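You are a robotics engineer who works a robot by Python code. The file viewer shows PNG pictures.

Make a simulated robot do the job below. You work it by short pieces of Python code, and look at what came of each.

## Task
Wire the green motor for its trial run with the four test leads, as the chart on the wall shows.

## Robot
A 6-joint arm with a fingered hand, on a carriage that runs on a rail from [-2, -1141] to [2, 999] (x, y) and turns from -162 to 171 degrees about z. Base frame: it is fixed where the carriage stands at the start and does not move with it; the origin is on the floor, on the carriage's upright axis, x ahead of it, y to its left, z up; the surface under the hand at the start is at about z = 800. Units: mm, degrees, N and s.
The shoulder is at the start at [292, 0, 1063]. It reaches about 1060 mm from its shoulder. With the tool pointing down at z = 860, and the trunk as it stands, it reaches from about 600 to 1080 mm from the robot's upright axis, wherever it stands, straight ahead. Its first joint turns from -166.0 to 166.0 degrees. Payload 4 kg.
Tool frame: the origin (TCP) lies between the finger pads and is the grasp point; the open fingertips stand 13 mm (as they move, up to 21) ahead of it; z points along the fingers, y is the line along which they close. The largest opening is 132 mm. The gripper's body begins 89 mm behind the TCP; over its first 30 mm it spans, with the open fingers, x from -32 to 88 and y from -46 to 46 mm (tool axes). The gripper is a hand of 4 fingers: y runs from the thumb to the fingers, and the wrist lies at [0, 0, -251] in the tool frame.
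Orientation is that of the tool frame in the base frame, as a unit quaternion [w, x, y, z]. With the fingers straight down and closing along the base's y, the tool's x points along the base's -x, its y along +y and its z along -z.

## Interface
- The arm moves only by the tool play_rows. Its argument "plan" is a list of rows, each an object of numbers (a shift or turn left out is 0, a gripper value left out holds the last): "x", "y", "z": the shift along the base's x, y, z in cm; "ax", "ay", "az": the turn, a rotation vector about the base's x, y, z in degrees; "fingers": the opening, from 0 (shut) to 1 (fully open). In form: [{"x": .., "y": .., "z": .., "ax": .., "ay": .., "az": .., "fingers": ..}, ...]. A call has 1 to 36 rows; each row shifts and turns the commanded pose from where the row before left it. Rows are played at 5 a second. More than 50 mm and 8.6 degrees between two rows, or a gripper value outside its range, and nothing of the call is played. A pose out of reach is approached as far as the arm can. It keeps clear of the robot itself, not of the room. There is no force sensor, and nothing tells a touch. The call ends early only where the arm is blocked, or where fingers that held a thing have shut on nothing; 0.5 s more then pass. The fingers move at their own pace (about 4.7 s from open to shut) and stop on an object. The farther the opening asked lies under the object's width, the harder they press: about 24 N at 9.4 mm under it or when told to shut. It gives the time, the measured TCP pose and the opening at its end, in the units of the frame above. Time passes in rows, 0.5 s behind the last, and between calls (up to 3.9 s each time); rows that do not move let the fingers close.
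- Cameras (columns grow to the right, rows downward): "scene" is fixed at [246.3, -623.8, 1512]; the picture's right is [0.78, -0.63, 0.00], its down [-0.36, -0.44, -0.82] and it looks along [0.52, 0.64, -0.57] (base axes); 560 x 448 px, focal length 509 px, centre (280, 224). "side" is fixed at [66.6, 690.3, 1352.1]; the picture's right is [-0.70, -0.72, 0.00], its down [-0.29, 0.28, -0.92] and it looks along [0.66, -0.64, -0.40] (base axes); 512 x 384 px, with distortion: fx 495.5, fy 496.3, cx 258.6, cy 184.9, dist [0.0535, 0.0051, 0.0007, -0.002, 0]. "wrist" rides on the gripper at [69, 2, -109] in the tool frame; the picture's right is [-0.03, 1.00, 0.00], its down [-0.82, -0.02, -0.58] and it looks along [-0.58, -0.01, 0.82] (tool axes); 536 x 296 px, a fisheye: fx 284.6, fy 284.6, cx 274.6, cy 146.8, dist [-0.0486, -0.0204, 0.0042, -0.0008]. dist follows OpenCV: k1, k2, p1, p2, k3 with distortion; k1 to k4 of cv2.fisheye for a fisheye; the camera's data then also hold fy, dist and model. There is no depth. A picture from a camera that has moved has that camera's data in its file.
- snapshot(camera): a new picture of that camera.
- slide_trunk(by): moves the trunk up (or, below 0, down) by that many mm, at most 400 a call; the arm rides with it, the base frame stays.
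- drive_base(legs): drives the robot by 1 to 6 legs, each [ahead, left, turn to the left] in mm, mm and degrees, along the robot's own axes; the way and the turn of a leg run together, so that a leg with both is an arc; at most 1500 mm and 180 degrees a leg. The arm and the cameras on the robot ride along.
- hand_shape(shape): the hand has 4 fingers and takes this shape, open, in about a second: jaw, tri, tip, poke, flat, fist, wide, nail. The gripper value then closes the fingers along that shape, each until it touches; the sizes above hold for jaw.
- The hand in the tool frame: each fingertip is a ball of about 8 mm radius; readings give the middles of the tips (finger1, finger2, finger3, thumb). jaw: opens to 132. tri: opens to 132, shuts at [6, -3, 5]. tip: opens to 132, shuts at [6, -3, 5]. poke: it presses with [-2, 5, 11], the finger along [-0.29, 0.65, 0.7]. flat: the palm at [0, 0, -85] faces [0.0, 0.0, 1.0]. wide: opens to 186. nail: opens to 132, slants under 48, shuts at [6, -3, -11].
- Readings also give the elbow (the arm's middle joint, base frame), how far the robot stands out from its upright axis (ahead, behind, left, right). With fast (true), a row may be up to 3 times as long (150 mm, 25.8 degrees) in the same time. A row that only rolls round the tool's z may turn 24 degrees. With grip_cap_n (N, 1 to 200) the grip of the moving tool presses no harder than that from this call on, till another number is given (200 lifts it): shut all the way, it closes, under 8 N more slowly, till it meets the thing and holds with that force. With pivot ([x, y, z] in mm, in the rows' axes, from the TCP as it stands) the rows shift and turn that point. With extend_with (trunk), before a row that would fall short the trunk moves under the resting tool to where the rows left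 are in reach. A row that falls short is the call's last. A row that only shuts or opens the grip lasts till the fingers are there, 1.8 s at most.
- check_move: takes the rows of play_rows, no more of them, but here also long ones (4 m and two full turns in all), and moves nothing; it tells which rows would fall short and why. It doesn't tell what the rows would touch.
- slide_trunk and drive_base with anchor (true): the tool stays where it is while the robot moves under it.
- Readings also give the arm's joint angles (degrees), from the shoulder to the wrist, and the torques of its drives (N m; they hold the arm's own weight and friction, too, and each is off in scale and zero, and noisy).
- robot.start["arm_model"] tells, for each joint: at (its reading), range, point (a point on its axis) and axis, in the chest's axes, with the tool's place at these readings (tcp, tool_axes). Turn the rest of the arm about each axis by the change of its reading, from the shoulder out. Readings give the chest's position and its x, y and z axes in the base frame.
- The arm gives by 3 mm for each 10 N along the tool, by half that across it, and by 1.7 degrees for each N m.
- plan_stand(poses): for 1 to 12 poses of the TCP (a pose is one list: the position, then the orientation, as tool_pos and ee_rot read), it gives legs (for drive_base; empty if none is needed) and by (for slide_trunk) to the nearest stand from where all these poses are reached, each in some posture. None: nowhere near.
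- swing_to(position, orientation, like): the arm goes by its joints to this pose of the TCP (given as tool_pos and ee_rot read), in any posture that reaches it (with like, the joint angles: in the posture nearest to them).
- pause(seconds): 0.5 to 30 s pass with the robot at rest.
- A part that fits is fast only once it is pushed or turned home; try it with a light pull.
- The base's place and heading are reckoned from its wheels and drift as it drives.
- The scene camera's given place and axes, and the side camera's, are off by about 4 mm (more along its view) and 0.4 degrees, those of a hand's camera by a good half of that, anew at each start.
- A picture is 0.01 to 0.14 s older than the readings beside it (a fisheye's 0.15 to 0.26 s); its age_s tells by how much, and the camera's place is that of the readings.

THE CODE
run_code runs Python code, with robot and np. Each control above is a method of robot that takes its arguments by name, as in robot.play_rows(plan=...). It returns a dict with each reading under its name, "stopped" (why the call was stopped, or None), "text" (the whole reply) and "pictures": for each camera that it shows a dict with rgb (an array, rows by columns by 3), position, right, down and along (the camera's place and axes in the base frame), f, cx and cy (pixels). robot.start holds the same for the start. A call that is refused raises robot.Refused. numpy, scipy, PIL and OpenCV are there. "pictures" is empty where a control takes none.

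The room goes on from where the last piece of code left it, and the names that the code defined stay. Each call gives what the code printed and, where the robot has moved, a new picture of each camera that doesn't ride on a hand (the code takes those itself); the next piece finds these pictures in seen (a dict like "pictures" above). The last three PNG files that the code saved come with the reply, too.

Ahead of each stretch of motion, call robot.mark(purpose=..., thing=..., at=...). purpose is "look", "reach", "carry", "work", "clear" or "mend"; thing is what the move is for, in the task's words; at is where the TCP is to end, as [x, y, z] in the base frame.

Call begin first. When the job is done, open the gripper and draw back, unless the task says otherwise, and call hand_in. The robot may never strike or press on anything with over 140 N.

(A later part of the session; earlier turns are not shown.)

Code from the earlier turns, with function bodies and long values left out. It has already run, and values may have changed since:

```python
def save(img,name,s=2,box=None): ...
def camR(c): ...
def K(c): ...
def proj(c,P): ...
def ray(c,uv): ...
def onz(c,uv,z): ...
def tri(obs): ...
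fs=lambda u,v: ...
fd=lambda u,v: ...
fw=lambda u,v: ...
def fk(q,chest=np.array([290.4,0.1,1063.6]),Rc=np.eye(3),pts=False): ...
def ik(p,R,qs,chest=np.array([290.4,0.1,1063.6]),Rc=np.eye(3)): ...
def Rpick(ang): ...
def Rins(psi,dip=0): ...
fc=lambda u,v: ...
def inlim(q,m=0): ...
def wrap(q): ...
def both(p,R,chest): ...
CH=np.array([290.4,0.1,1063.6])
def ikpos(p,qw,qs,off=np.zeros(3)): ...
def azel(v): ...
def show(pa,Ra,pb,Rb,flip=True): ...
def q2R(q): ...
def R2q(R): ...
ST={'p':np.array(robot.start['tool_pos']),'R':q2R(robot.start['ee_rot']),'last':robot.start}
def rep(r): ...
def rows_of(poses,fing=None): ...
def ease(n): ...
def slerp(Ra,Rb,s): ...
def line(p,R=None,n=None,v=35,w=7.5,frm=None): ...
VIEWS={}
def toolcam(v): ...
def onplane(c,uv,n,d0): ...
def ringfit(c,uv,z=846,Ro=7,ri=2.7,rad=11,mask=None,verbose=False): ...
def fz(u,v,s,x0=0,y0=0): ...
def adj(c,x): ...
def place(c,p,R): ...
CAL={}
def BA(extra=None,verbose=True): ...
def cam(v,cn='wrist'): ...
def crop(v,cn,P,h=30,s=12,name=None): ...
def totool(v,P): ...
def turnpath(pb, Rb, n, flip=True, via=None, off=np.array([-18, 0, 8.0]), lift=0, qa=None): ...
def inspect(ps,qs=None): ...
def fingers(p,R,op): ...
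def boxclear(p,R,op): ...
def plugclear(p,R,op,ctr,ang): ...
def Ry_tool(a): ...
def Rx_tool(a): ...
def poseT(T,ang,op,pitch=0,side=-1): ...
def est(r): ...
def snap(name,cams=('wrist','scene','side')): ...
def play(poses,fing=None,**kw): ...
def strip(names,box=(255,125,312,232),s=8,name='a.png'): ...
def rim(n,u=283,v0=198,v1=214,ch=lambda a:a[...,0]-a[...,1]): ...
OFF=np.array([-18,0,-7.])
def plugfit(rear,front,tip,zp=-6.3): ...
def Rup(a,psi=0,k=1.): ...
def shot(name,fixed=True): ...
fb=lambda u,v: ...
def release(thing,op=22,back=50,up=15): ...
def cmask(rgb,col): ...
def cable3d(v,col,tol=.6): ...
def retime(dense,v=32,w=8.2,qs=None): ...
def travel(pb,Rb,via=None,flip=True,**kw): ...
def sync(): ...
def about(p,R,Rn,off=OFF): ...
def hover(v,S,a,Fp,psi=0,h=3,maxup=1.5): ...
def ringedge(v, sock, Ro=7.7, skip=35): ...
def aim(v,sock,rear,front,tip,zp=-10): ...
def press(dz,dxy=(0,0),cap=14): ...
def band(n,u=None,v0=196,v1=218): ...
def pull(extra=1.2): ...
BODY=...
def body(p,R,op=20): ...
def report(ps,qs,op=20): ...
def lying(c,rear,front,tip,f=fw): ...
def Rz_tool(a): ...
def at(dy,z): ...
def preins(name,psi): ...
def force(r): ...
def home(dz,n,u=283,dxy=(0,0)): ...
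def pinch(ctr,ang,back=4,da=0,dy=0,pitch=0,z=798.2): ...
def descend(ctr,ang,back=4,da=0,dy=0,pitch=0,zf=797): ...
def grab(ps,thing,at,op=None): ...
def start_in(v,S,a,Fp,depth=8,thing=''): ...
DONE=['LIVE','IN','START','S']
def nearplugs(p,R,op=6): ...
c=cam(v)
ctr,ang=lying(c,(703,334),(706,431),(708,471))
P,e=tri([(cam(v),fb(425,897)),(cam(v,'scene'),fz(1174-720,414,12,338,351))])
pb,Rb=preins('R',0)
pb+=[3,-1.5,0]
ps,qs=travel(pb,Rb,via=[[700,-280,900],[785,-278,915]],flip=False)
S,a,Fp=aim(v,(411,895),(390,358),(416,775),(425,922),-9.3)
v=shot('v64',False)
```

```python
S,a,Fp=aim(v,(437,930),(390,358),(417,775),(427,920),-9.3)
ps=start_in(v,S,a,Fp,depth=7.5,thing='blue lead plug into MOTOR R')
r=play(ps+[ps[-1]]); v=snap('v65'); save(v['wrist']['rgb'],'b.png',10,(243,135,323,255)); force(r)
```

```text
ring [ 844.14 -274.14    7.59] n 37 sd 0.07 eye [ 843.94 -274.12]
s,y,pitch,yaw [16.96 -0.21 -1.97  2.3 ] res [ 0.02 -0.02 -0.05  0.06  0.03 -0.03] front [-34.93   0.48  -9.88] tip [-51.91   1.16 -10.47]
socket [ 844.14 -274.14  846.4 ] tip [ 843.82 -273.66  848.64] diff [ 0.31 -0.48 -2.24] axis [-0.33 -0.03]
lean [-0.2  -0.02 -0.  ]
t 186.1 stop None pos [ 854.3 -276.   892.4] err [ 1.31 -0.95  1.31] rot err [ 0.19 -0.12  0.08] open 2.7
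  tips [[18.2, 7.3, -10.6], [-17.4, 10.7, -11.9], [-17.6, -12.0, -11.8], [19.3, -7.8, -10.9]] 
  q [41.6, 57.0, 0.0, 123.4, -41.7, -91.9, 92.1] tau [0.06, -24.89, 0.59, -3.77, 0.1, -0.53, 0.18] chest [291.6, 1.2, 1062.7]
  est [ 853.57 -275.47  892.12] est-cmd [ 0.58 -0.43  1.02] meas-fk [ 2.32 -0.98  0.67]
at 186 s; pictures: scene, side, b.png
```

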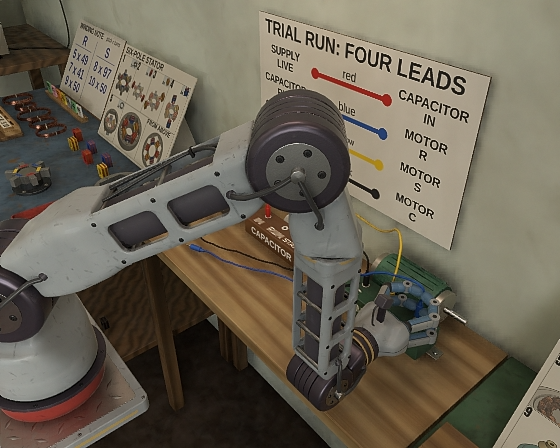

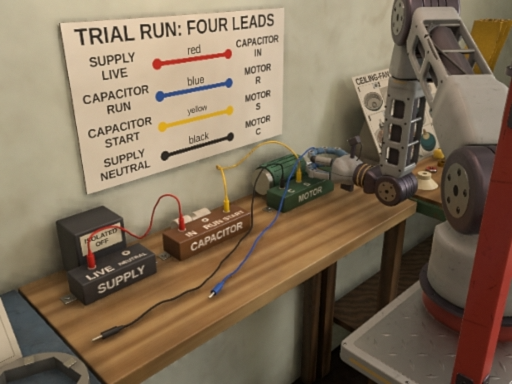

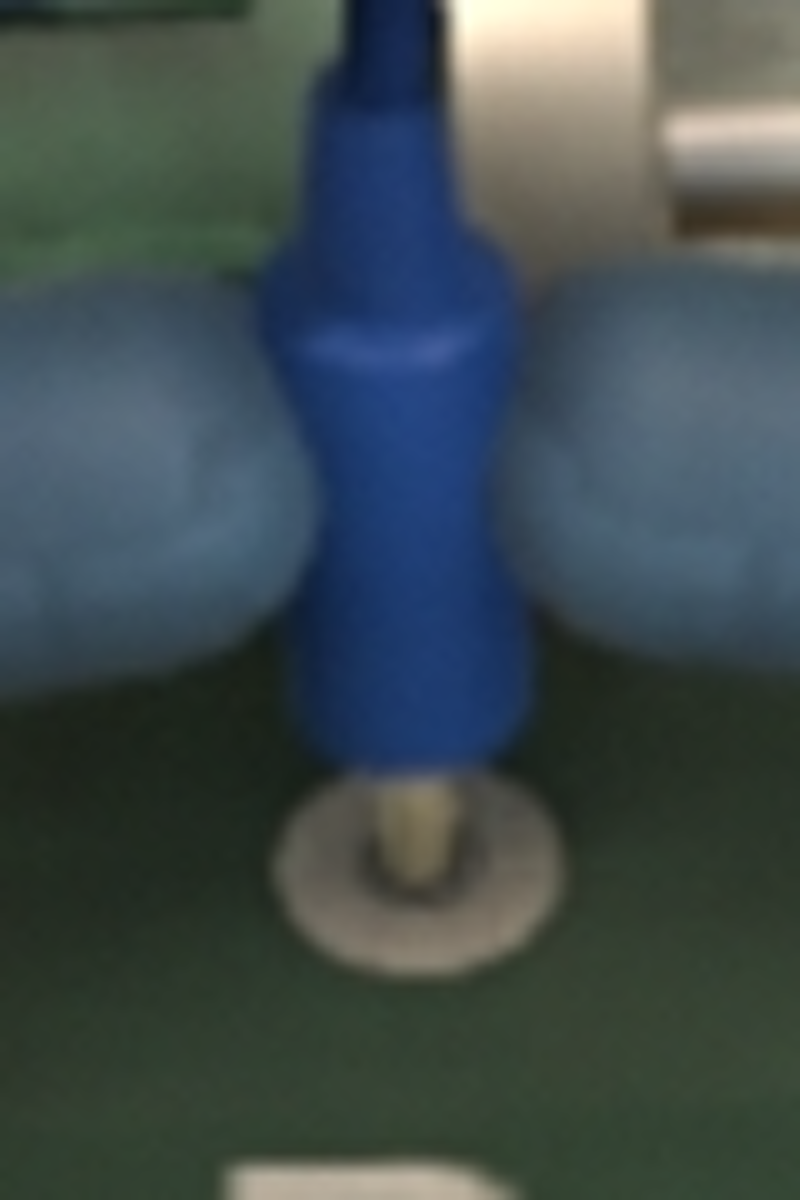

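```python
print(force(r))
out=home(17.3,'v66',u=285); print(out if not isinstance(out,dict) else '')
```

```text
2.8
t 188.2 stop None pos [ 853.4 -276.3  879. ] err [ 0.41 -1.25  5.21] rot err [-0.05 -0.2   0.16] open 0.7
  tips [[17.9, 6.4, -10.8], [-18.6, 10.0, -12.0], [-17.6, -12.0, -11.8], [19.2, -6.9, -10.1]] 
  q [41.7, 59.0, 0.0, 122.4, -41.8, -92.7, 91.2] tau [-0.08, -17.54, 0.61, -1.25, 0.36, 2.57, 0.21] chest [291.7, 0.4, 1063.7]
  est [ 852.96 -276.02  878.57] est-cmd [-0.03 -0.98  4.77] meas-fk [ 1.84 -0.56  0.92]
press N 15.2 band (np.float64(3.3), np.float64(211.44))
t 189.3 stop None pos [ 850.8 -275.7  880.2] err [-2.19 -0.65 -0.59] rot err [0.11 0.04 0.16] open 0.7
  tips [[17.9, 6.4, -10.8], [-18.6, 10.0, -12.0], [-18.4, -11.2, -12.2], [19.2, -6.9, -10.1]] 
  q [41.8, 58.6, 0.0, 122.7, -41.8, -92.5, 91.4] tau [-0.35, -28.36, 0.44, -4.83, -0.13, -2.1, 0.24] chest [291.4, 0.5, 1063.4]
  est [ 851.35 -276.1   880.36] est-cmd [-1.64 -1.06 -0.44] meas-fk [ 0.18  0.57 -0.06]
pull N -3.4 band (np.float64(3.26), np.float64(212.52))
None
at 189 s; pictures: scene, side, a.png
```

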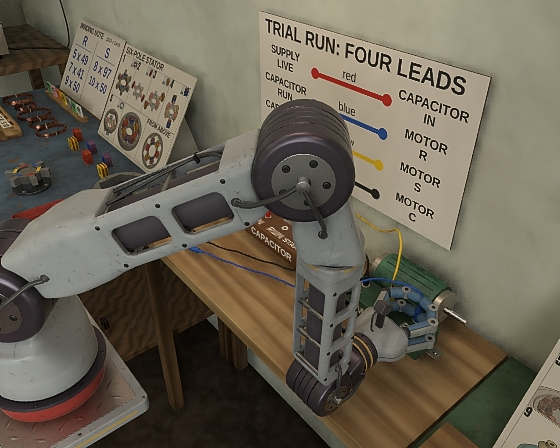

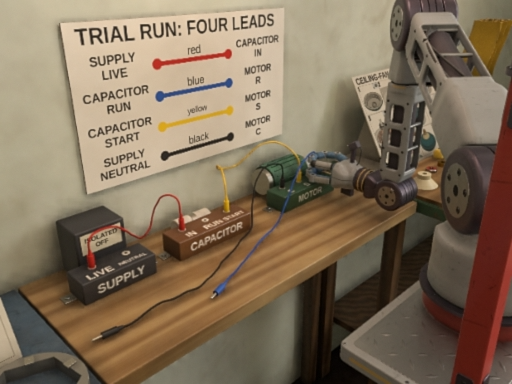

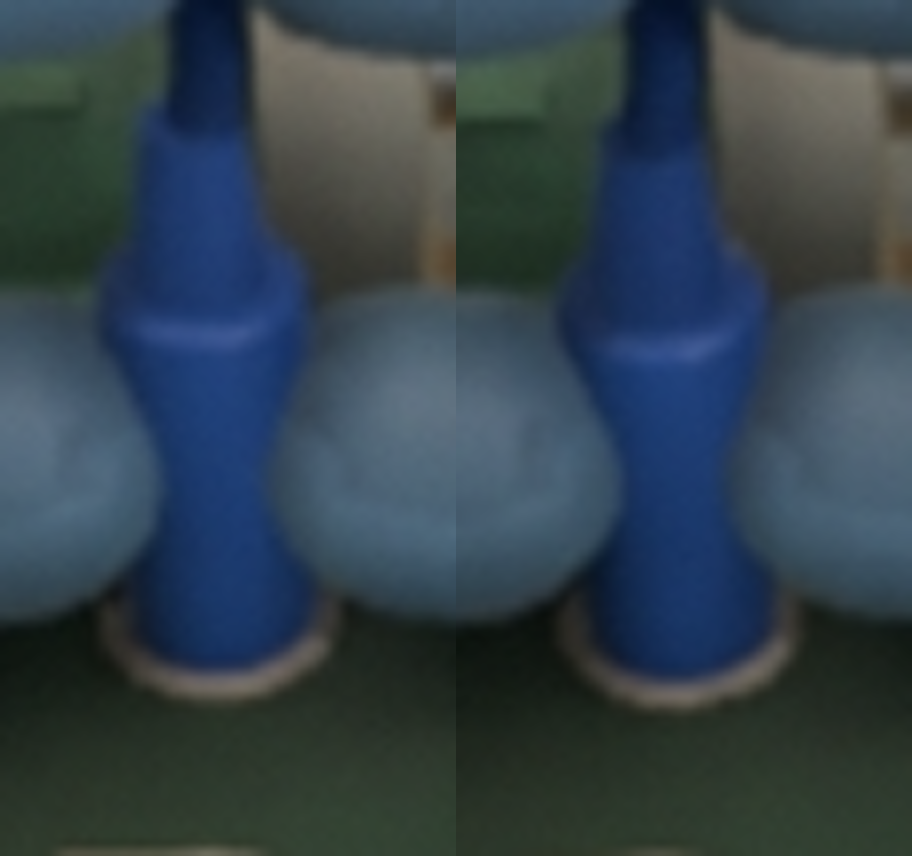

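```python
release('blue lead plug in MOTOR R',back=42); DONE.append('R')
v=snap('v67'); save(v['wrist']['rgb'],'w.png',2.5)
```

```text
t 191.9 stop None pos [ 810.5 -275.8  894.2] err [-0.49 -0.77 -0.59] rot err [ 0.11 -0.04 -0.16] open 21.7
  tips [[18.5, 19.1, -11.2], [-18.1, 19.3, -11.5], [-17.5, -18.8, -10.9], [17.6, -18.7, -10.7]] 
  q [46.0, 56.1, 0.0, 128.4, -46.2, -94.7, 89.0] tau [-0.09, -25.06, 0.4, -3.52, -0.1, -1.21, 0.19] chest [291.3, 0.6, 1063.5]
  est [ 810.26 -276.36  895.29] est-cmd [-0.73 -1.34  0.49] meas-fk [ 1.5   0.84 -1.61]
at 192 s; pictures: scene, side, w.png
```

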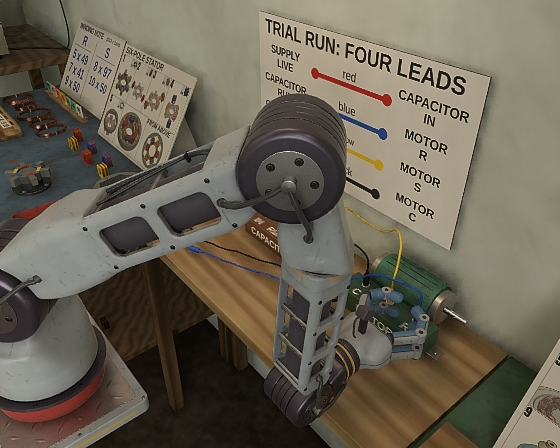

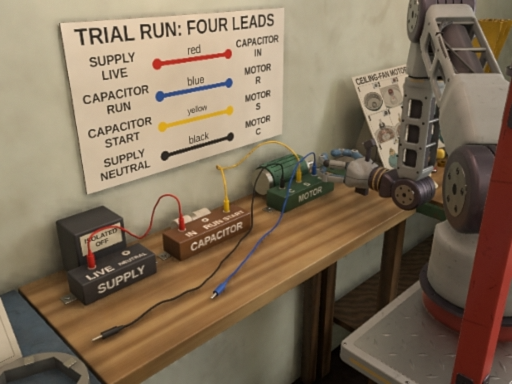

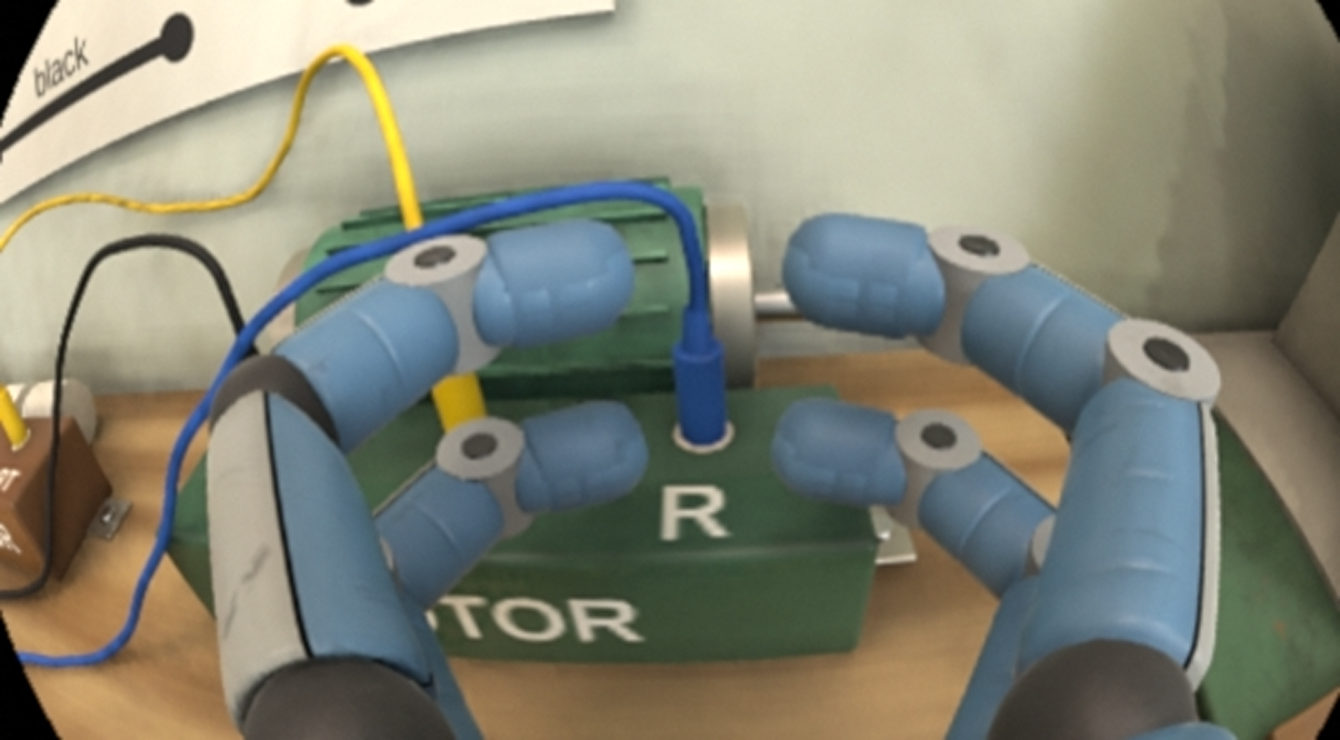

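```python
crop(v,'side',np.array([678,205,807.]),30,14,'a.png');
crop(v,'side',np.array([760,0,830.]),75,7,'b.png');
crop(v,'scene',np.array([760,-30,830.]),120,4,'c.png');
```

```text
side crop origin 187 256 scale 14
side crop origin 189 149 scale 7
scene crop origin 173 158 scale 4
at 192 s; pictures: a.png, b.png, c.png
```

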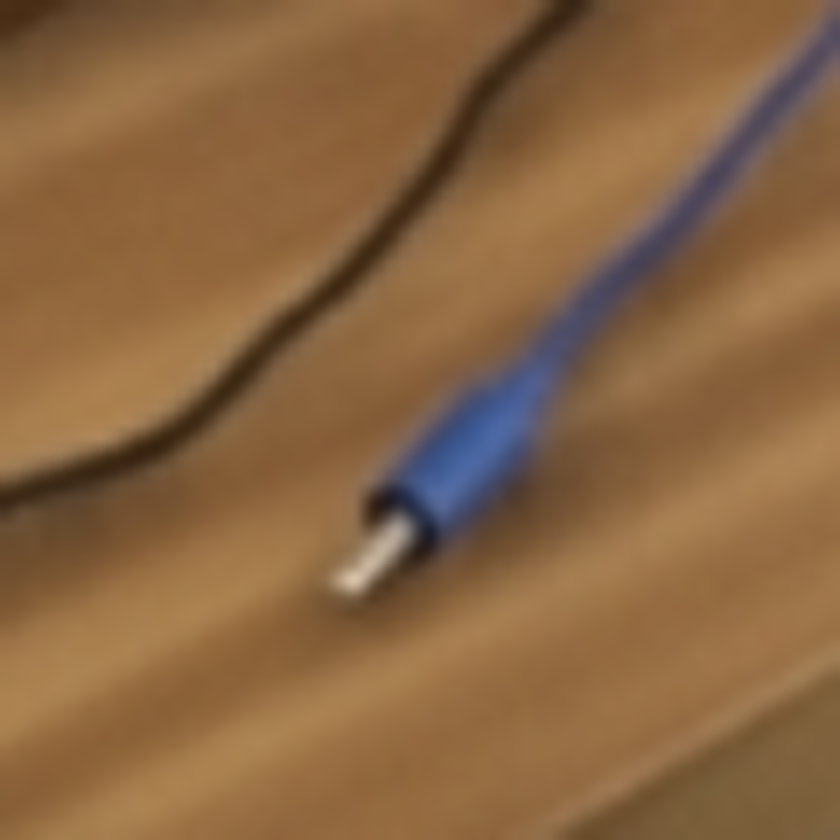

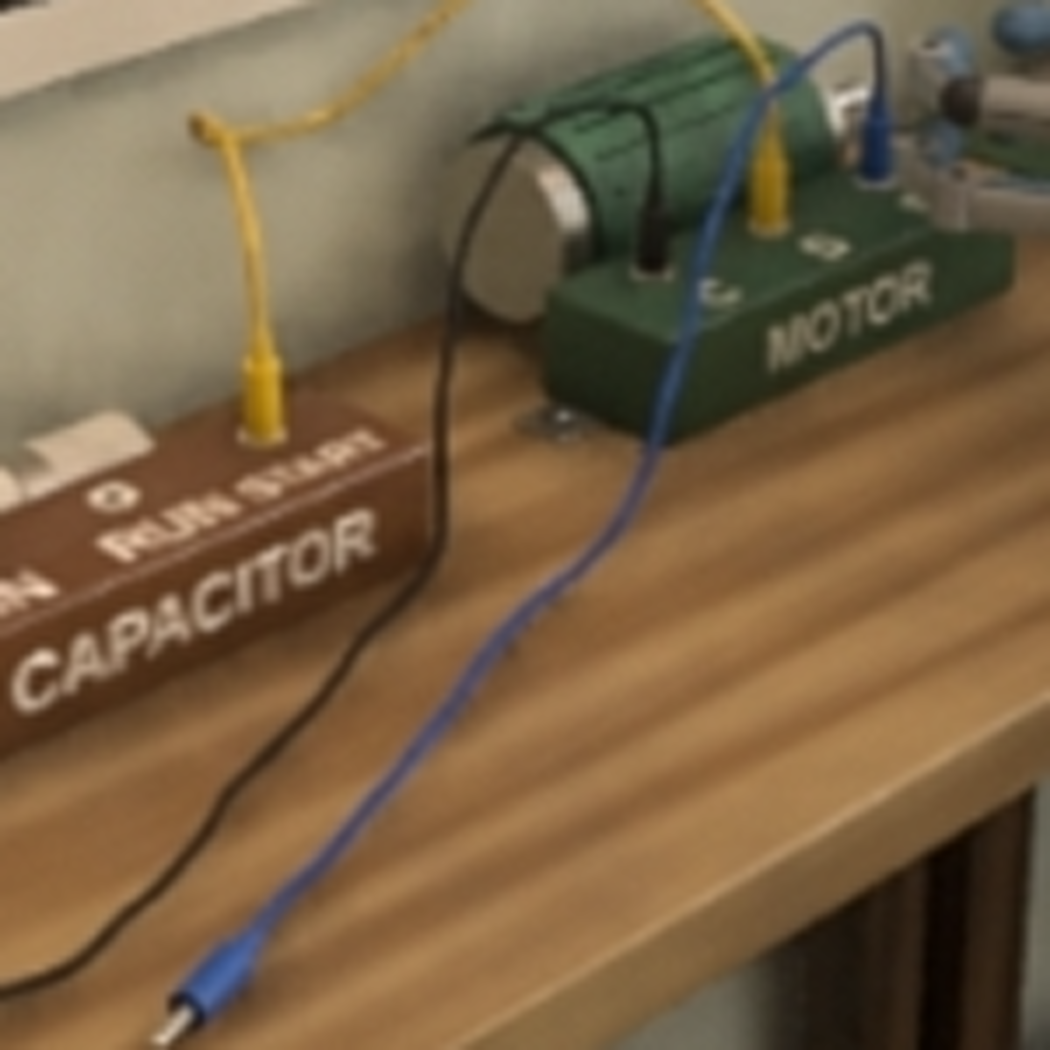

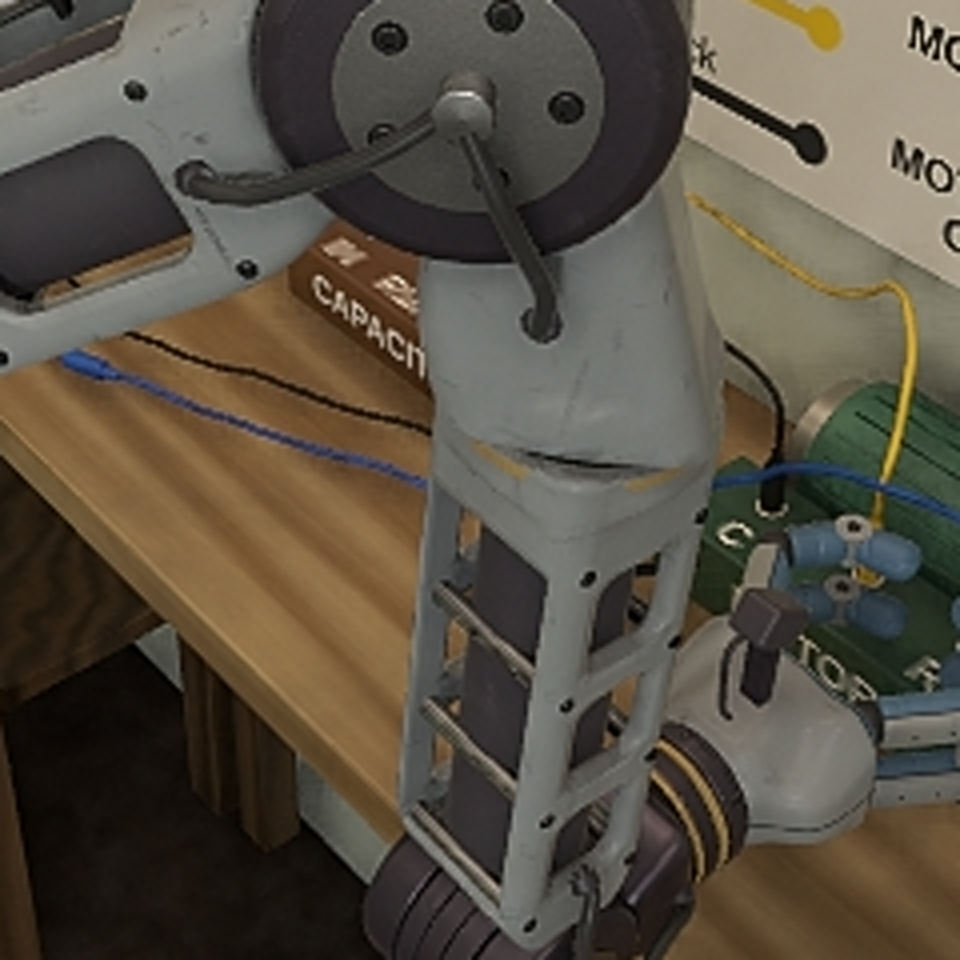

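```python
cs=cam(v,'side');cc=cam(v,'scene');cw=cam(v)
f=lambda u,w:fz(u,w,14,187,256)
A=onz(cs,f(505,410),807.3);B=onz(cs,f(403,520),807.3);T=onz(cs,f(345,585),807.3)
print(A,B,T,np.linalg.norm(B-A),np.linalg.norm(T-B))
ctr=(A+B)/2;d=T-A;ang=np.degrees(np.arctan2(d[1],d[0]));print(ctr,ang)
print('scene',onz(cc,fz(85,362,4,173,158),807.3))
for u in [(0,500),(160,440),(270,335),(400,215),(490,90),(570,5)]: print('black',onz(cs,f(*u),803))
# blue cable in 3D: match side samples against the wrist polyline
def cable3d(c1,pts1,c2,pts2):
    out=[]
    P2=np.vstack([np.linspace(a,b,20) for a,b in zip(pts2,pts2[1:])])
    for u in pts1:
        d=ray(c1,u);o=np.array(c1['position']);best=None
        ts=np.arange(600,1500,2.);X=o+ts[:,None]*d;X=X[(X[:,2]>800)&(X[:,0]>620)&(X[:,0]<960)]
        uv=proj(c2,X);D=np.linalg.norm(uv[:,None]-P2[None],axis=2).min(1);i=D.argmin();out.append(np.r_[X[i],D[i]])
    return np.array(out)
p1=[fz(*u,7,189,149) for u in [(880,80),(865,25),(820,50),(770,95),(730,185),(695,295),(670,390),(645,475),(605,545),(520,620)]]
p2=[fw(*u) for u in [(700,320),(690,225),(660,195),(610,188),(500,210),(400,240),(310,275),(240,345),(185,440),(165,530),(135,625),(100,657),(20,660)]]
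print(cable3d(cs,p1,cw,p2).round(1))
p3=[fz(*u,4,173,158) for u in [(955,520),(880,490),(810,468),(715,485)]]
print(cable3d(cs,p1[1:6],cc,p3).round(1))
```

```text
[673.8  194.87 807.3 ] [664.52 220.24 807.3 ] [659.05 234.43 807.3 ] 27.006579575995282 15.214151932570953
[669.16 207.56 807.3 ] 110.44668539101538
scene [669.8  208.71 807.3 ]
black [710.3  251.13 803.  ]
black [706.03 227.94 803.  ]
black [714.78 202.18 803.  ]
black [724.91 170.71 803.  ]
black [740.77 140.58 803.  ]
black [750.16 117.02 803.  ]
[[ 791.6 -207.6  918.3    0.9]
 [ 840.9 -258.6  913.5    0.6]
 [ 840.5 -232.7  910.5    0.6]
 [ 899.  -273.5  866.3    0.3]
 [ 815.8 -156.8  886.1    1. ]
 [ 804.4 -127.   856.9    1.2]
 [ 793.8 -103.4  832.1    0.8]
 [ 782.5  -79.3  812.3    0.4]
 [ 772.5  -49.4  800.6    0.3]
 [ 757.     5.8  800.4    2.3]]
[[ 837.3 -254.2  915.5    0.4]
 [ 851.3 -245.7  904.3    1.5]
 [ 842.9 -208.2  898.8    0.2]
 [ 817.1 -158.2  885.4    0.3]
 [ 811.8 -135.2  852.     7.1]]
at 192 s; pictures: none, as the robot has not moved
```

```python
BLUE=np.array([[844,-274,875],[842,-270,905],[840,-258,914],[835,-208,900],[816,-157,886],[804,-127,857],[794,-103,832],[782,-79,812],[770,-49,803]],float)
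BL=np.vstack([np.linspace(a,b,8) for a,b in zip(BLUE,BLUE[1:])])
def nearpts(p,R,op,X):
    Q=np.vstack(fingers(p,R,op)+[BODY@R.T+p]);return round(np.linalg.norm(Q[:,None]-X[None],axis=2).min()-10)
sync();ctr=np.array([669.5,208,807.3]);ang=110.
pb,Rb=pinch(ctr,ang,3.5,z=826)
ps,qs=travel(pb,Rb,via=[[775,-265,935],[735,120,920]],w=11)
print(report(ps,qs,20));print([nearplugs(*x,20) for x in ps]);print([nearpts(*x,20,BL) for x in ps]);print([round(boxclear(*x,20)) for x in ps])
print(np.array(qs)[::3].round(0));print(np.array([p for p,R in ps])[::3].round(0))
```

```text
31 q3max 149.9 lim False would fall short: row 12, 13, 14, 15, 16, 17, 18, 19, 20, 21 (row 12: joint 3 at its end (1 is at the shoulder); short by 23.0 mm and 10.0 degrees; another posture of the arm reaches the last pose; with extend_with the robot looks for a place from which the rows are in reach)
[(844, 808), (854, 807), (865, 807), (866, 806), (865, 805), (865, 804), (866, 802), (867, 799), (870, 795), (873, 791), (876, 787), (874, 784), (873, 781), (873, 775), (874, 769), (875, 762), (875, 754), (874, 748), (874, 742), (873, 740), (869, 740), (866, 741), (863, 742), (859, 745), (855, 747), (851, 747), (846, 745), (840, 744), (834, 744), (830, 744), (828, 744)]
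False
[33, 34, 33, 33, 37, 39, 36, 43, 47, 48, 52, 57, 71, 88, 104, 94, 91, 94, 99, 100, 100, 98, 98, 103, 103, 94, 94, 95, 95, 97, 98]
[31, 31, 32, 33, 35, 36, 35, 36, 38, 45, 48, 54, 60, 68, 77, 87, 92, 97, 104, 110, 116, 124, 134, 146, 159, 174, 185, 187, 190, 193, 195]
[25, 27, 29, 31, 34, 38, 43, 48, 53, 58, 62, 66, 70, 74, 80, 85, 83, 83, 83, 83, 83, 83, 83, 80, 78, 77, 77, 74, 70, 67, 66]
[[  46.   55.    0.  129.  -46.  -93.   86.]
 [  43.   47.    0.  135.  -41.  -83.   63.]
 [  38.   39.    0.  141.  -37.  -71.   36.]
 [  30.   31.    0.  146.  -31.  -57.    5.]
 [  21.   25.    0.  149.  -27.  -45.  -22.]
 [  11.   21.    0.  150.  -22.  -33.  -49.]
 [   1.   19.    0.  149.  -17.  -21.  -77.]
 [  -9.   19.    0.  145.  -12.   -9. -104.]
 [ -18.   22.    0.  139.   -7.    4. -131.]
 [ -24.   27.    0.  132.   -3.   16. -159.]
 [ -26.   30.    0.  127.    0.   23. -174.]]
[[ 810. -275.  897.]
 [ 805. -257.  906.]
 [ 795. -215.  911.]
 [ 780. -160.  908.]
 [ 761. -101.  902.]
 [ 741.  -41.  894.]
 [ 723.   16.  885.]
 [ 708.   71.  875.]
 [ 696.  123.  861.]
 [ 684.  169.  840.]
 [ 677.  188.  826.]]
at 192 s; pictures: scene, side
```

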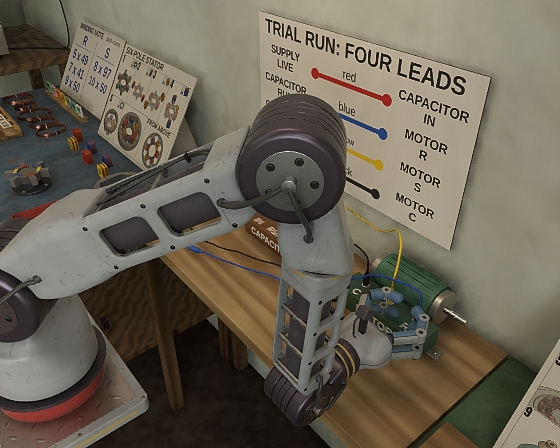

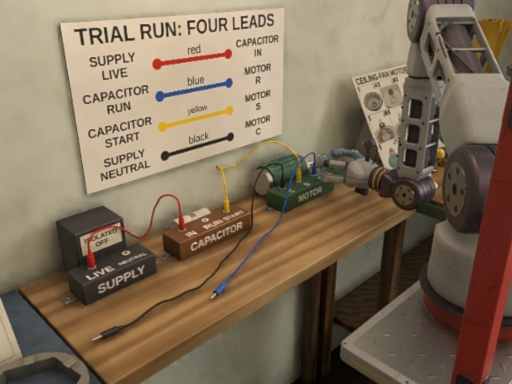

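```python
print([j['range'] for j in robot.start['arm_model']['joints']] if 'joints' in robot.start['arm_model'] else robot.start['arm_model'])
print(both(pb,Rb,CH)); print(OFF)
for psi in (0,-5,-10):
    print(psi,both(*preins('RUN',psi),CH))
```

```text
{'at': [4.69, -14.54, 0.0, 124.63, 0.0, 69.91, -94.69], 'range': [[-164.0, 164.0], [-84.0, 118.0], [0.0, 0.0], [2.0, 147.0], [-164.0, 164.0], [-115.0, 115.0], [-172.0, 172.0]], 'point': [[0.0, 0.0, -162.5], [0.0, 0.0, 0.0], [-31.8, 2.6, 123.1], [-67.5, 5.5, 420.5], [58.9, -4.8, 416.8], [298.2, -24.5, 329.0], [298.2, -24.5, 259.0]], 'axis': [[0.0, 0.0, -1.0], [0.0817, 0.9967, 0.0], [0.0, 0.0, 0.0], [0.0817, 0.9967, 0.0], [0.9361, -0.0768, -0.3434], [0.0817, 0.9967, 0.0], [0.0001, -0.0001, -1.0]], 'slides': [False, False, False, False, False, False, False], 'tcp': [298.2, -24.5, 77.6], 'tool_axes': [[-1.0, 0.0, -0.0001], [0.0, 1.0, -0.0001], [0.0001, -0.0001, -1.0]]}
(array([ -25.89,   30.32,    0.  ,  127.17, -180.  ,  -22.52,    5.89]), array([ -25.89,   30.32,    0.  ,  127.17,    0.  ,   22.52, -174.11]), np.float64(3.410605131648481e-13))
[-18.   0.  -7.]
0 (array([ -18.4 ,   52.44,    0.  ,  141.09,   18.89, -102.82,   94.34]), array([ -18.4 ,   52.44,    0.  ,  141.09, -161.11,  102.82,  -85.66]), np.float64(1.1368683772161603e-13))
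-5 (array([ -22.17,   52.26,    0.  ,  139.83,   27.7 , -100.73,   95.58]), array([ -22.17,   52.26,    0.  ,  139.83, -152.3 ,  100.73,  -84.42]), np.float64(1.1368683772161603e-13))
-10 (array([-25.55,  52.09,   0.  , 138.11,  35.98, -98.28,  95.96]), array([ -25.55,   52.09,    0.  ,  138.11, -144.02,   98.28,  -84.04]), np.float64(2.2737367544323206e-13))
at 192 s; pictures: none, as the robot has not moved
```

```python
def turnpath2(pb,Rb,n,flip=True,via=None,off=OFF,k=(0,0,0)):
    pa,Ra=ST['p'],ST['R'];qa,e=ik(pa,Ra,ST['last']['joint angles'])
    q1,q2,_=both(pb,Rb,CH);qb=q1 if (q1[5]>0)==flip else q2
    A=pa+Ra@off;B=pb+Rb@off;C=[A]+[np.array(x,float) for x in (via or [])]+[B]
    out=[];qs=[];q=qa;k=np.array(k,float)
    for s in ease(n):
        c=list(C)
        while len(c)>1: c=[a+(b-a)*s for a,b in zip(c,c[1:])]
        q=ikpos(c[0],qa[4:]+(qb[4:]-qa[4:])*(s+k*s*(1-s)),q,off);out.append(fk(q,CH));qs.append(q)
    out[-1]=(np.array(pb,float),Rb)
    return out,qs
def travel2(pb,Rb,via=None,flip=True,k=(0,0,0),**kw):
    d,qs=turnpath2(pb,Rb,80,flip=flip,via=via,k=k);return retime(d,qs=qs,**kw)
for da,pt in [(0,2),(0,-2),(-3,2),(-3,-2),(-5,0)]:
    p_,R_=pinch(ctr,ang,3.5,da=da,pitch=pt,z=826);print(da,pt,[q.round(1) for q in both(p_,R_,CH)[:2] if q[5]>0],'upper tip z',(p_+R_@[18,0,-11])[2]-(p_+R_@[-18,0,-11])[2])
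pb,Rb=pinch(ctr,ang,3.5,da=-5,z=826)
for via,k in [([[785,-265,940],[750,120,920]],(0,.7,0)),([[790,-265,945],[760,120,925]],(0,.5,0)),([[780,-265,935],[745,120,915]],(0,.9,0))]:
    ps,qs=travel2(pb,Rb,via=via,k=k,w=11)
    print(len(ps),max(q[3] for q in qs).round(1),min(nearplugs(*x,20) for x in ps),min(nearpts(*x,20,BL) for x in ps),min(round(boxclear(*x,20)) for x in ps))
```

```text
0 2 [array([ -27. ,   30.3,    0. ,  127. ,   -5.1,   23. , -168.3])] upper tip z 1.2563818812900536
0 -2 [array([-24.8,  30.4,   0. , 127.3,   5.3,  22.3, 179.9])] upper tip z -1.2563818812900536
-3 2 [array([ -27. ,   30.3,    0. ,  127.1,   -5. ,   23.1, -165.4])] upper tip z 1.2563818812900536
-3 -2 [array([ -24.8,   30.3,    0. ,  127.5,    5.3,   22. , -177.1])] upper tip z -1.2563818812900536
-5 0 [array([ -25.9,   30.2,    0. ,  127.4,    0. ,   22.4, -169.1])] upper tip z 0.0
31 143.4 27 29 25
31 144.5 26 28 25
31 142.1 27 29 25
at 192 s; pictures: none, as the robot has not moved
```

```python
pb,Rb=pinch(ctr,ang,3.5,da=-2,pitch=1.5,z=826)
ps,qs=travel2(pb,Rb,via=[[778,-265,935],[742,120,915]],k=(0,.8,0),w=11)
ok=report(ps,qs,20);print(min(nearplugs(*x,20) for x in ps),min(nearpts(*x,20,BL) for x in ps),qs[-1])
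if ok:
    robot.mark(purpose='reach',thing='blue lead, free plug',at=[float(x) for x in pinch(ctr,ang,3.5)[0]])
    r=play(ps+[ps[-1]]*2,18/132,fast=True); v=snap('v68'); save(v['wrist']['rgb'],'w.png',2.5)
```

```text
31 q3max 143.0 lim True every row is in reach
[(846, 808), (857, 809), (868, 809), (869, 810), (869, 811), (870, 811), (871, 810), (873, 808), (875, 807), (878, 804), (880, 799), (880, 797), (880, 794), (881, 790), (882, 784), (882, 776), (881, 768), (881, 758), (881, 750), (879, 746), (876, 746), (873, 747), (870, 752), (866, 755), (861, 756), (856, 754), (850, 751), (842, 746), (835, 745), (830, 744), (828, 743)]
28 29 [ -26.75   30.29    0.    127.11   -3.81   22.87 -167.75]
t 198.7 stop None pos [675.8 189.3 825.7] err [-0.55  1.98 -0.77] rot err [-0.15  0.04 -0.43] open 17.6
  tips [[19.0, 17.2, -10.9], [-18.4, 17.1, -11.4], [-17.9, -17.0, -11.7], [17.6, -17.2, -11.2]] 
  q [-27.1, 30.4, 0.0, 127.2, -3.9, 22.8, -167.0] tau [-0.3, -20.83, 0.42, -6.31, 0.07, -0.01, 0.23] chest [291.3, 0.6, 1063.4]
  est [675.61 189.11 825.64] est-cmd [-0.74  1.79 -0.83] meas-fk [1.41 0.22 0.29]
at 199 s; pictures: scene, side, w.png
```

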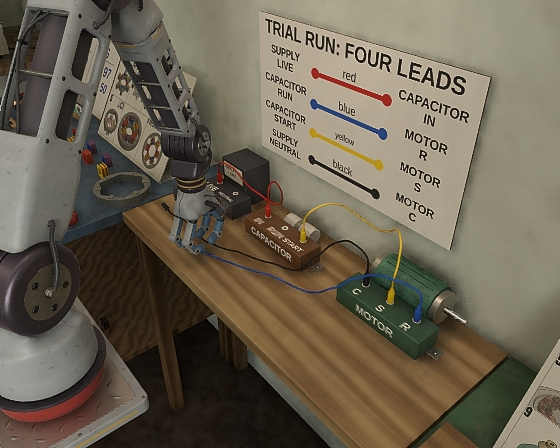

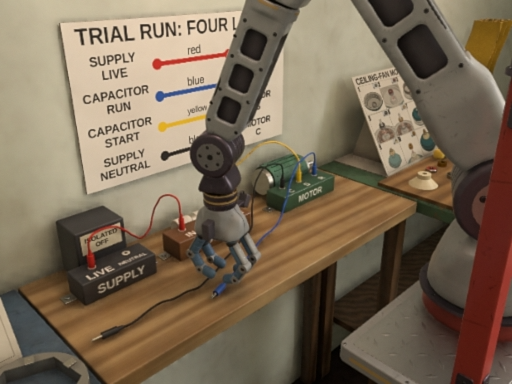

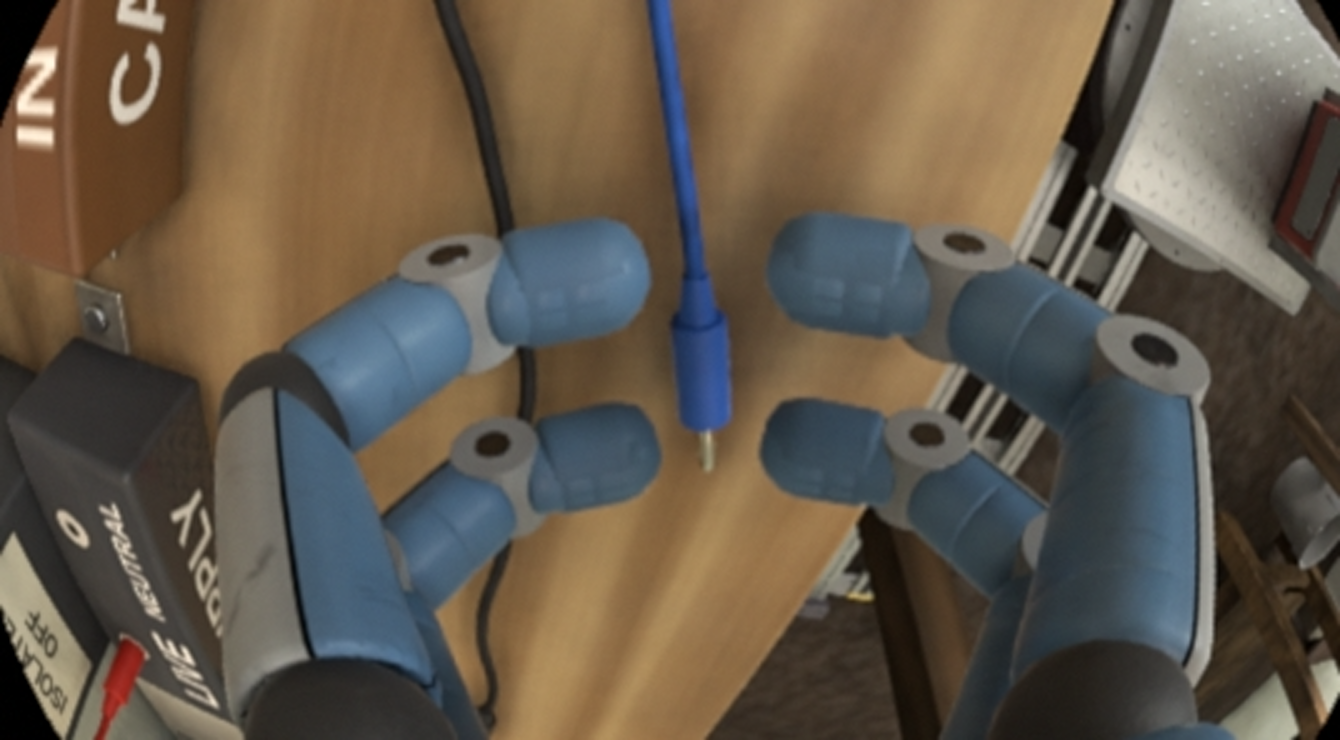

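```python
sync(); ctr,ang=lying(cam(v),(699,329),(705,431),(708,471))
cw=cam(v);K=np.array([onz(cw,fw(*u),803) for u in [(445,5),(478,100),(503,215),(525,355),(525,415),(500,560),(483,620)]]);print(K.round(1))
KK=np.vstack([np.linspace(a,b,12) for a,b in zip(K,K[1:])])
da=108-ang
ps=descend(ctr,ang,3.5,da=da,pitch=1.5)
print([q.round(1) for q in both(*ps[-1],CH)[:2]])
for Fi in fingers(*pinch(ctr,ang,3.5,da=da,pitch=1.5),18): print(round(np.linalg.norm(Fi[:,None]-KK[None],axis=2).min()-10.5,1),Fi[-1].round(1),Fi[Fi[:,2].argmin()].round(1))
save(v['wrist']['rgb'],'b.png',10,(243,95,323,200))
```

```text
ctr [670.37 207.69 807.3 ] ang 109.79283602470797 len 26.089066848713124 16.274393287074393
[[738.7 145.7 803. ]
 [728.1 163.4 803. ]
 [718.6 186.2 803. ]
 [708.4 218.5 803. ]
 [705.8 235.5 803. ]
 [706.  292.2 803. ]
 [708.9 326.6 803. ]]
[array([-26.6,  34.2,   0. , 127. , 175.5, -19.1,  12.9]), array([ -26.6,   34.2,    0. ,  127. ,   -4.5,   19.1, -167.1])]
46.2 [650.7 161.9 888.1] [666.5 164.9 810.1]
5.7 [713.4 182.3 888.1] [698.8 175.4 810.1]
46.2 [639.5 196.1 887.2] [655.4 199.1 809.2]
4.8 [702.3 216.5 887.2] [687.7 209.6 809.2]
at 199 s; pictures: b.png
```

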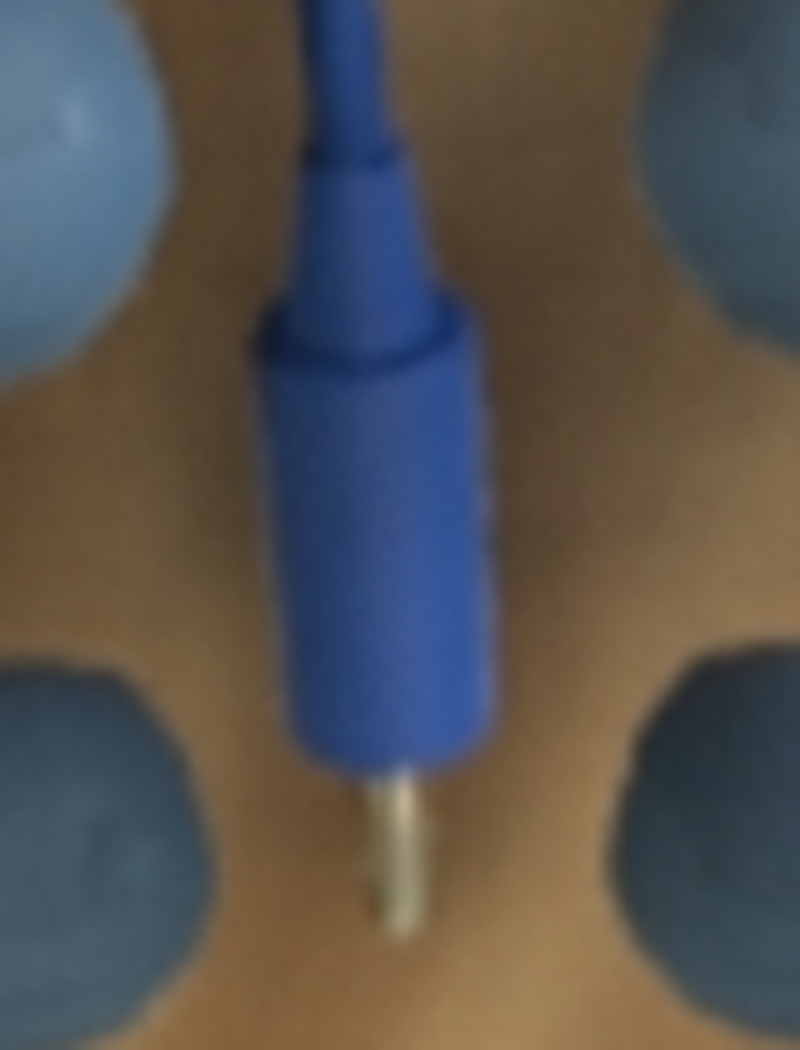

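```python
r=grab(ps,'blue lead plug to CAPACITOR RUN',[853,98,900]); v=shot('v69')
```

```text
t 200.2 stop None pos [677.7 185.9 797.4] err [ 0.5  -1.11 -0.07] rot err [-0.01  0.23 -0.44] open 17.6
  tips [[19.0, 17.2, -10.9], [-18.4, 17.1, -11.4], [-17.9, -17.0, -11.7], [17.6, -17.2, -11.2]] 
  q [-26.6, 34.2, 0.0, 127.1, -4.6, 19.1, -166.6] tau [-0.03, -20.9, 0.34, -5.85, 0.03, -0.15, 0.23] chest [291.2, 0.6, 1063.5]
  est [677.65 185.9  797.39] est-cmd [ 0.45 -1.1  -0.08] meas-fk [ 1.18 -0.11  0.21]
t 202.0 stop None pos [677.9 186.1 797.4] err [ 0.7  -0.91 -0.07] rot err [-0.05 -0.02 -0.43] open 1.2
  tips [[17.9, 7.5, -9.8], [-19.0, 12.1, -11.0], [-18.3, -10.7, -10.6], [18.0, -7.4, -10.0]] 
  q [-26.7, 34.2, 0.0, 127.1, -4.7, 19.1, -166.5] tau [0.38, -21.4, 0.4, -5.45, 0.08, -0.07, 0.14] chest [291.2, 0.6, 1063.5]
  est [677.58 186.31 797.4 ] est-cmd [ 0.38 -0.69 -0.08] meas-fk [ 1.64 -0.46  0.21]
t 203.4 stop None pos [677.6 187.3 825.2] err [ 0.4   0.29 -0.27] rot err [-0.05 -0.02 -0.34] open 1.4
  tips [[17.9, 7.5, -9.8], [-19.0, 12.1, -11.0], [-18.3, -10.7, -10.6], [18.0, -7.4, -10.0]] 
  q [-26.6, 30.4, 0.0, 127.2, -3.9, 22.8, -167.4] tau [0.29, -20.29, 0.24, -6.27, 0.06, -0.05, 0.18] chest [291.3, 0.6, 1063.5]
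  est [677.31 186.3  825.44] est-cmd [ 0.11 -0.71 -0.03] meas-fk [ 1.58  1.57 -0.21]
Traceback (most recent call last):
  File "code102", line 1, in <module>
    r=grab(ps,'blue lead plug to CAPACITOR RUN',[853,98,900]); v=shot('v69')
                                                                 ~~~~^^^^^^^
  File "code37", line 8, in shot
    P=v['p']+v['R']@[-35,0,-5];Image.fromarray(np.hstack([crop(v,'side',P),crop(v,'scene',P)])).save('a.png')
                                                          ~~~~^^^^^^^^^^^^
  File "code19", line 8, in crop
    c=cam(v,cn);u=proj(c,P)[0];x0,y0=int(round(u[0]))-h,int(round(u[1]))-h
                  ~~~~^^^^^
  File "code2", line 18, in proj
    return cv2.projectPoints(X.reshape(-1,1,3),np.zeros(3),np.zeros(3),K(c),np.array(d,float))[0].reshape(-1,2)
                                                                       ~^^^
TypeError: 'numpy.ndarray' object is not callable
at 203 s; pictures: scene, side, w.png, b.png
```

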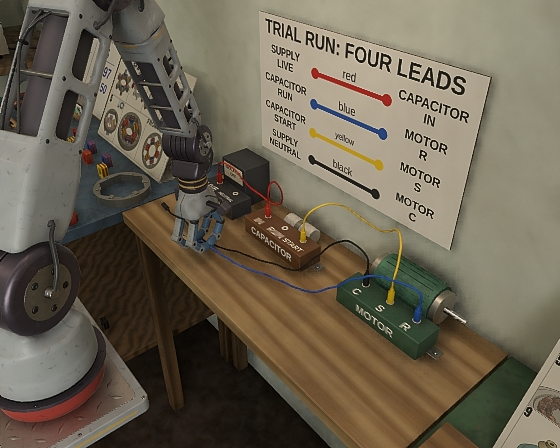

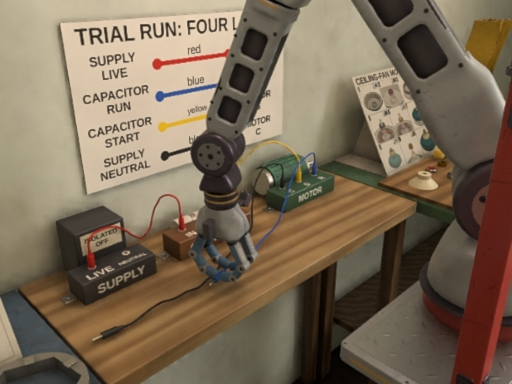

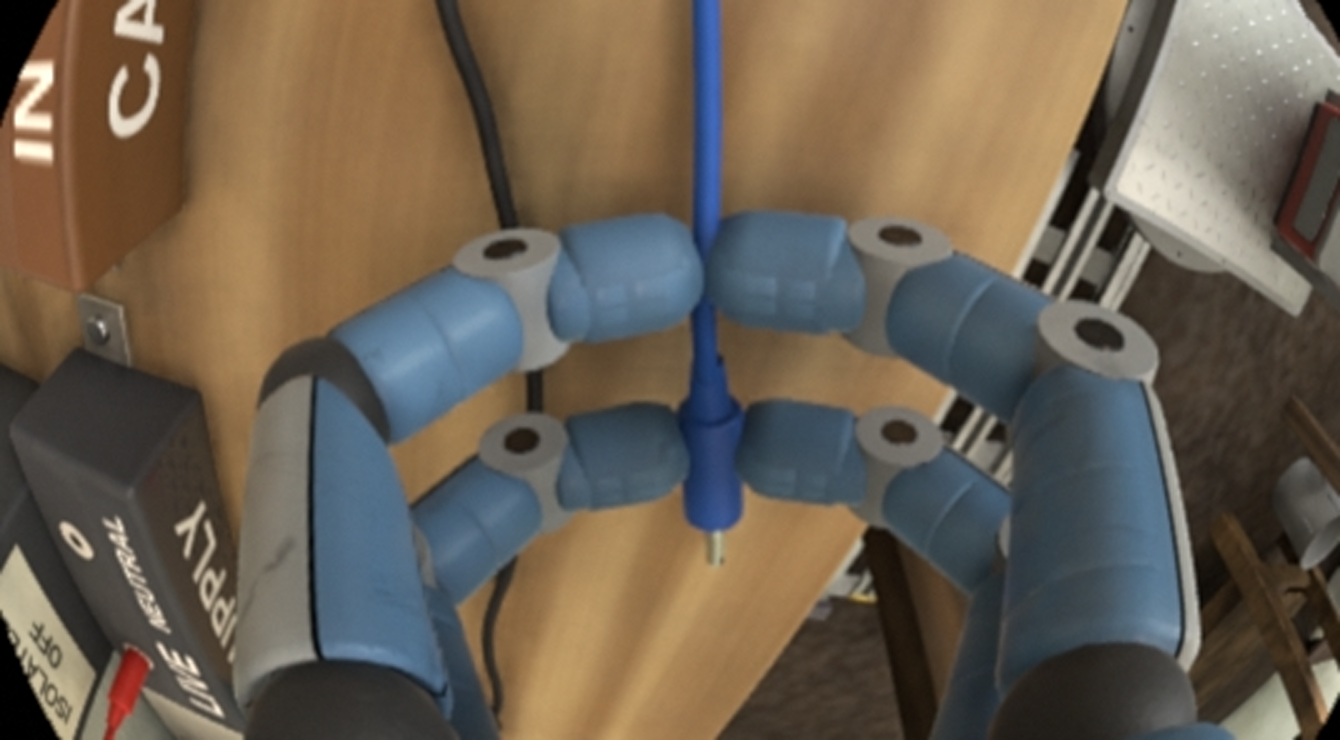

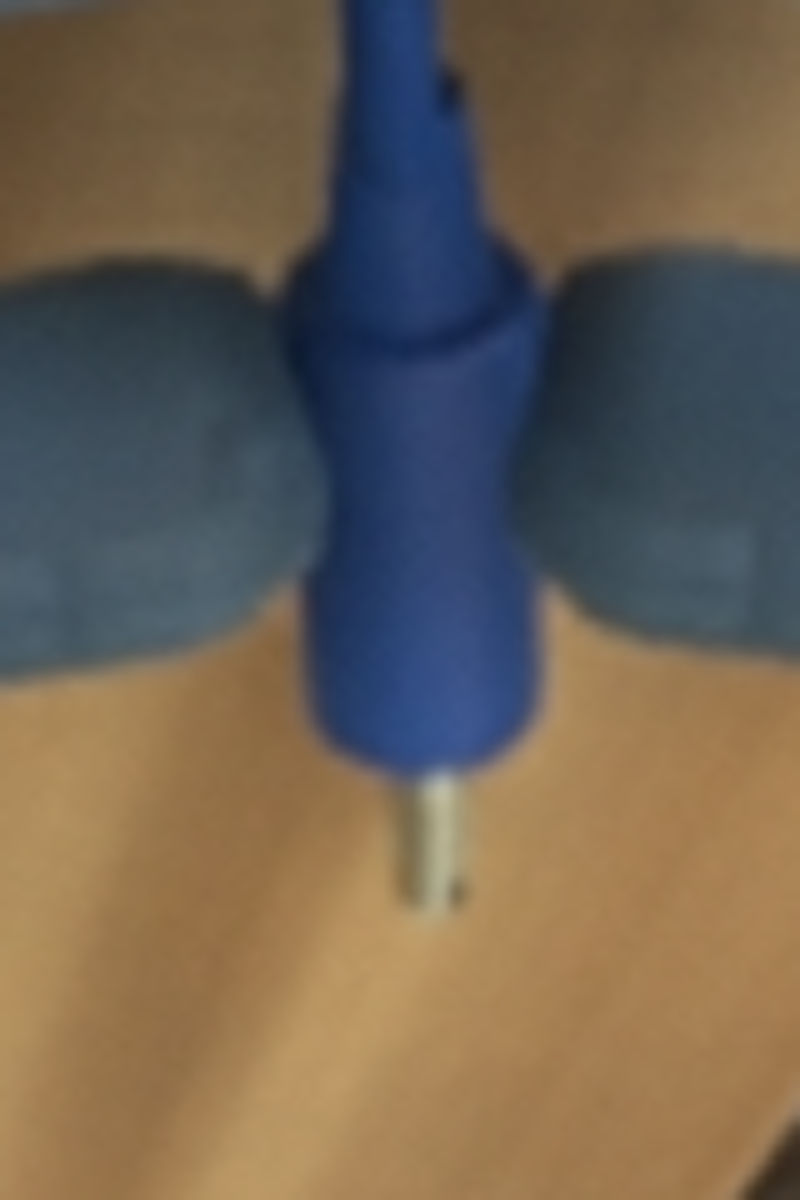

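```python
def K(c): return np.array([[c['f'],0,c['cx']],[0,c.get('fy',c['f']),c['cy']],[0,0,1.]])
v=VIEWS['v69']
sync()
for psi in (0,-2,-4,-6):
    R_=Rins(psi);p_=CAL['pts']['RUN']-R_@[-35,0,-10]
    print(psi,[q.round(1) for q in both(p_,R_,CH)[:2] if q[5]>0],nearplugs(p_,R_,6),nearplugs(p_,R_,22),[q.round(1) for q in both(p_-42*R_[:,2]+[0,0,15],R_,CH)[:2] if q[5]>0])
crop('v67','side',np.array([844,98,900.]),60,8,'a.png');crop(v,'scene',np.array([844,98,900.]),60,8,'b.png');
```

```text
0 [array([ -17.5,   57.8,    0. ,  136.3, -162. ,  103.4,  -85.7])] 17 11 [array([ -20. ,   56.5,    0. ,  143. , -158.9,  108.3,  -83.1])]
-2 [array([ -18.8,   57.7,    0. ,  135.9, -158.6,  102.7,  -85.1])] 16 10 [array([ -21.8,   56.4,    0. ,  142.5, -155. ,  107.2,  -82.2])]
-4 [array([ -20.2,   57.6,    0. ,  135.4, -155.2,  101.9,  -84.6])] 15 8 [array([ -23.5,   56.2,    0. ,  141.9, -151.3,  106. ,  -81.4])]
-6 [array([ -21.5,   57.6,    0. ,  134.9, -152. ,  101. ,  -84.2])] 13 7 [array([ -25.2,   56. ,    0. ,  141.2, -147.6,  104.7,  -80.9])]
side crop origin 144 137 scale 8
scene crop origin 225 148 scale 8
at 203 s; pictures: a.png, b.png
```

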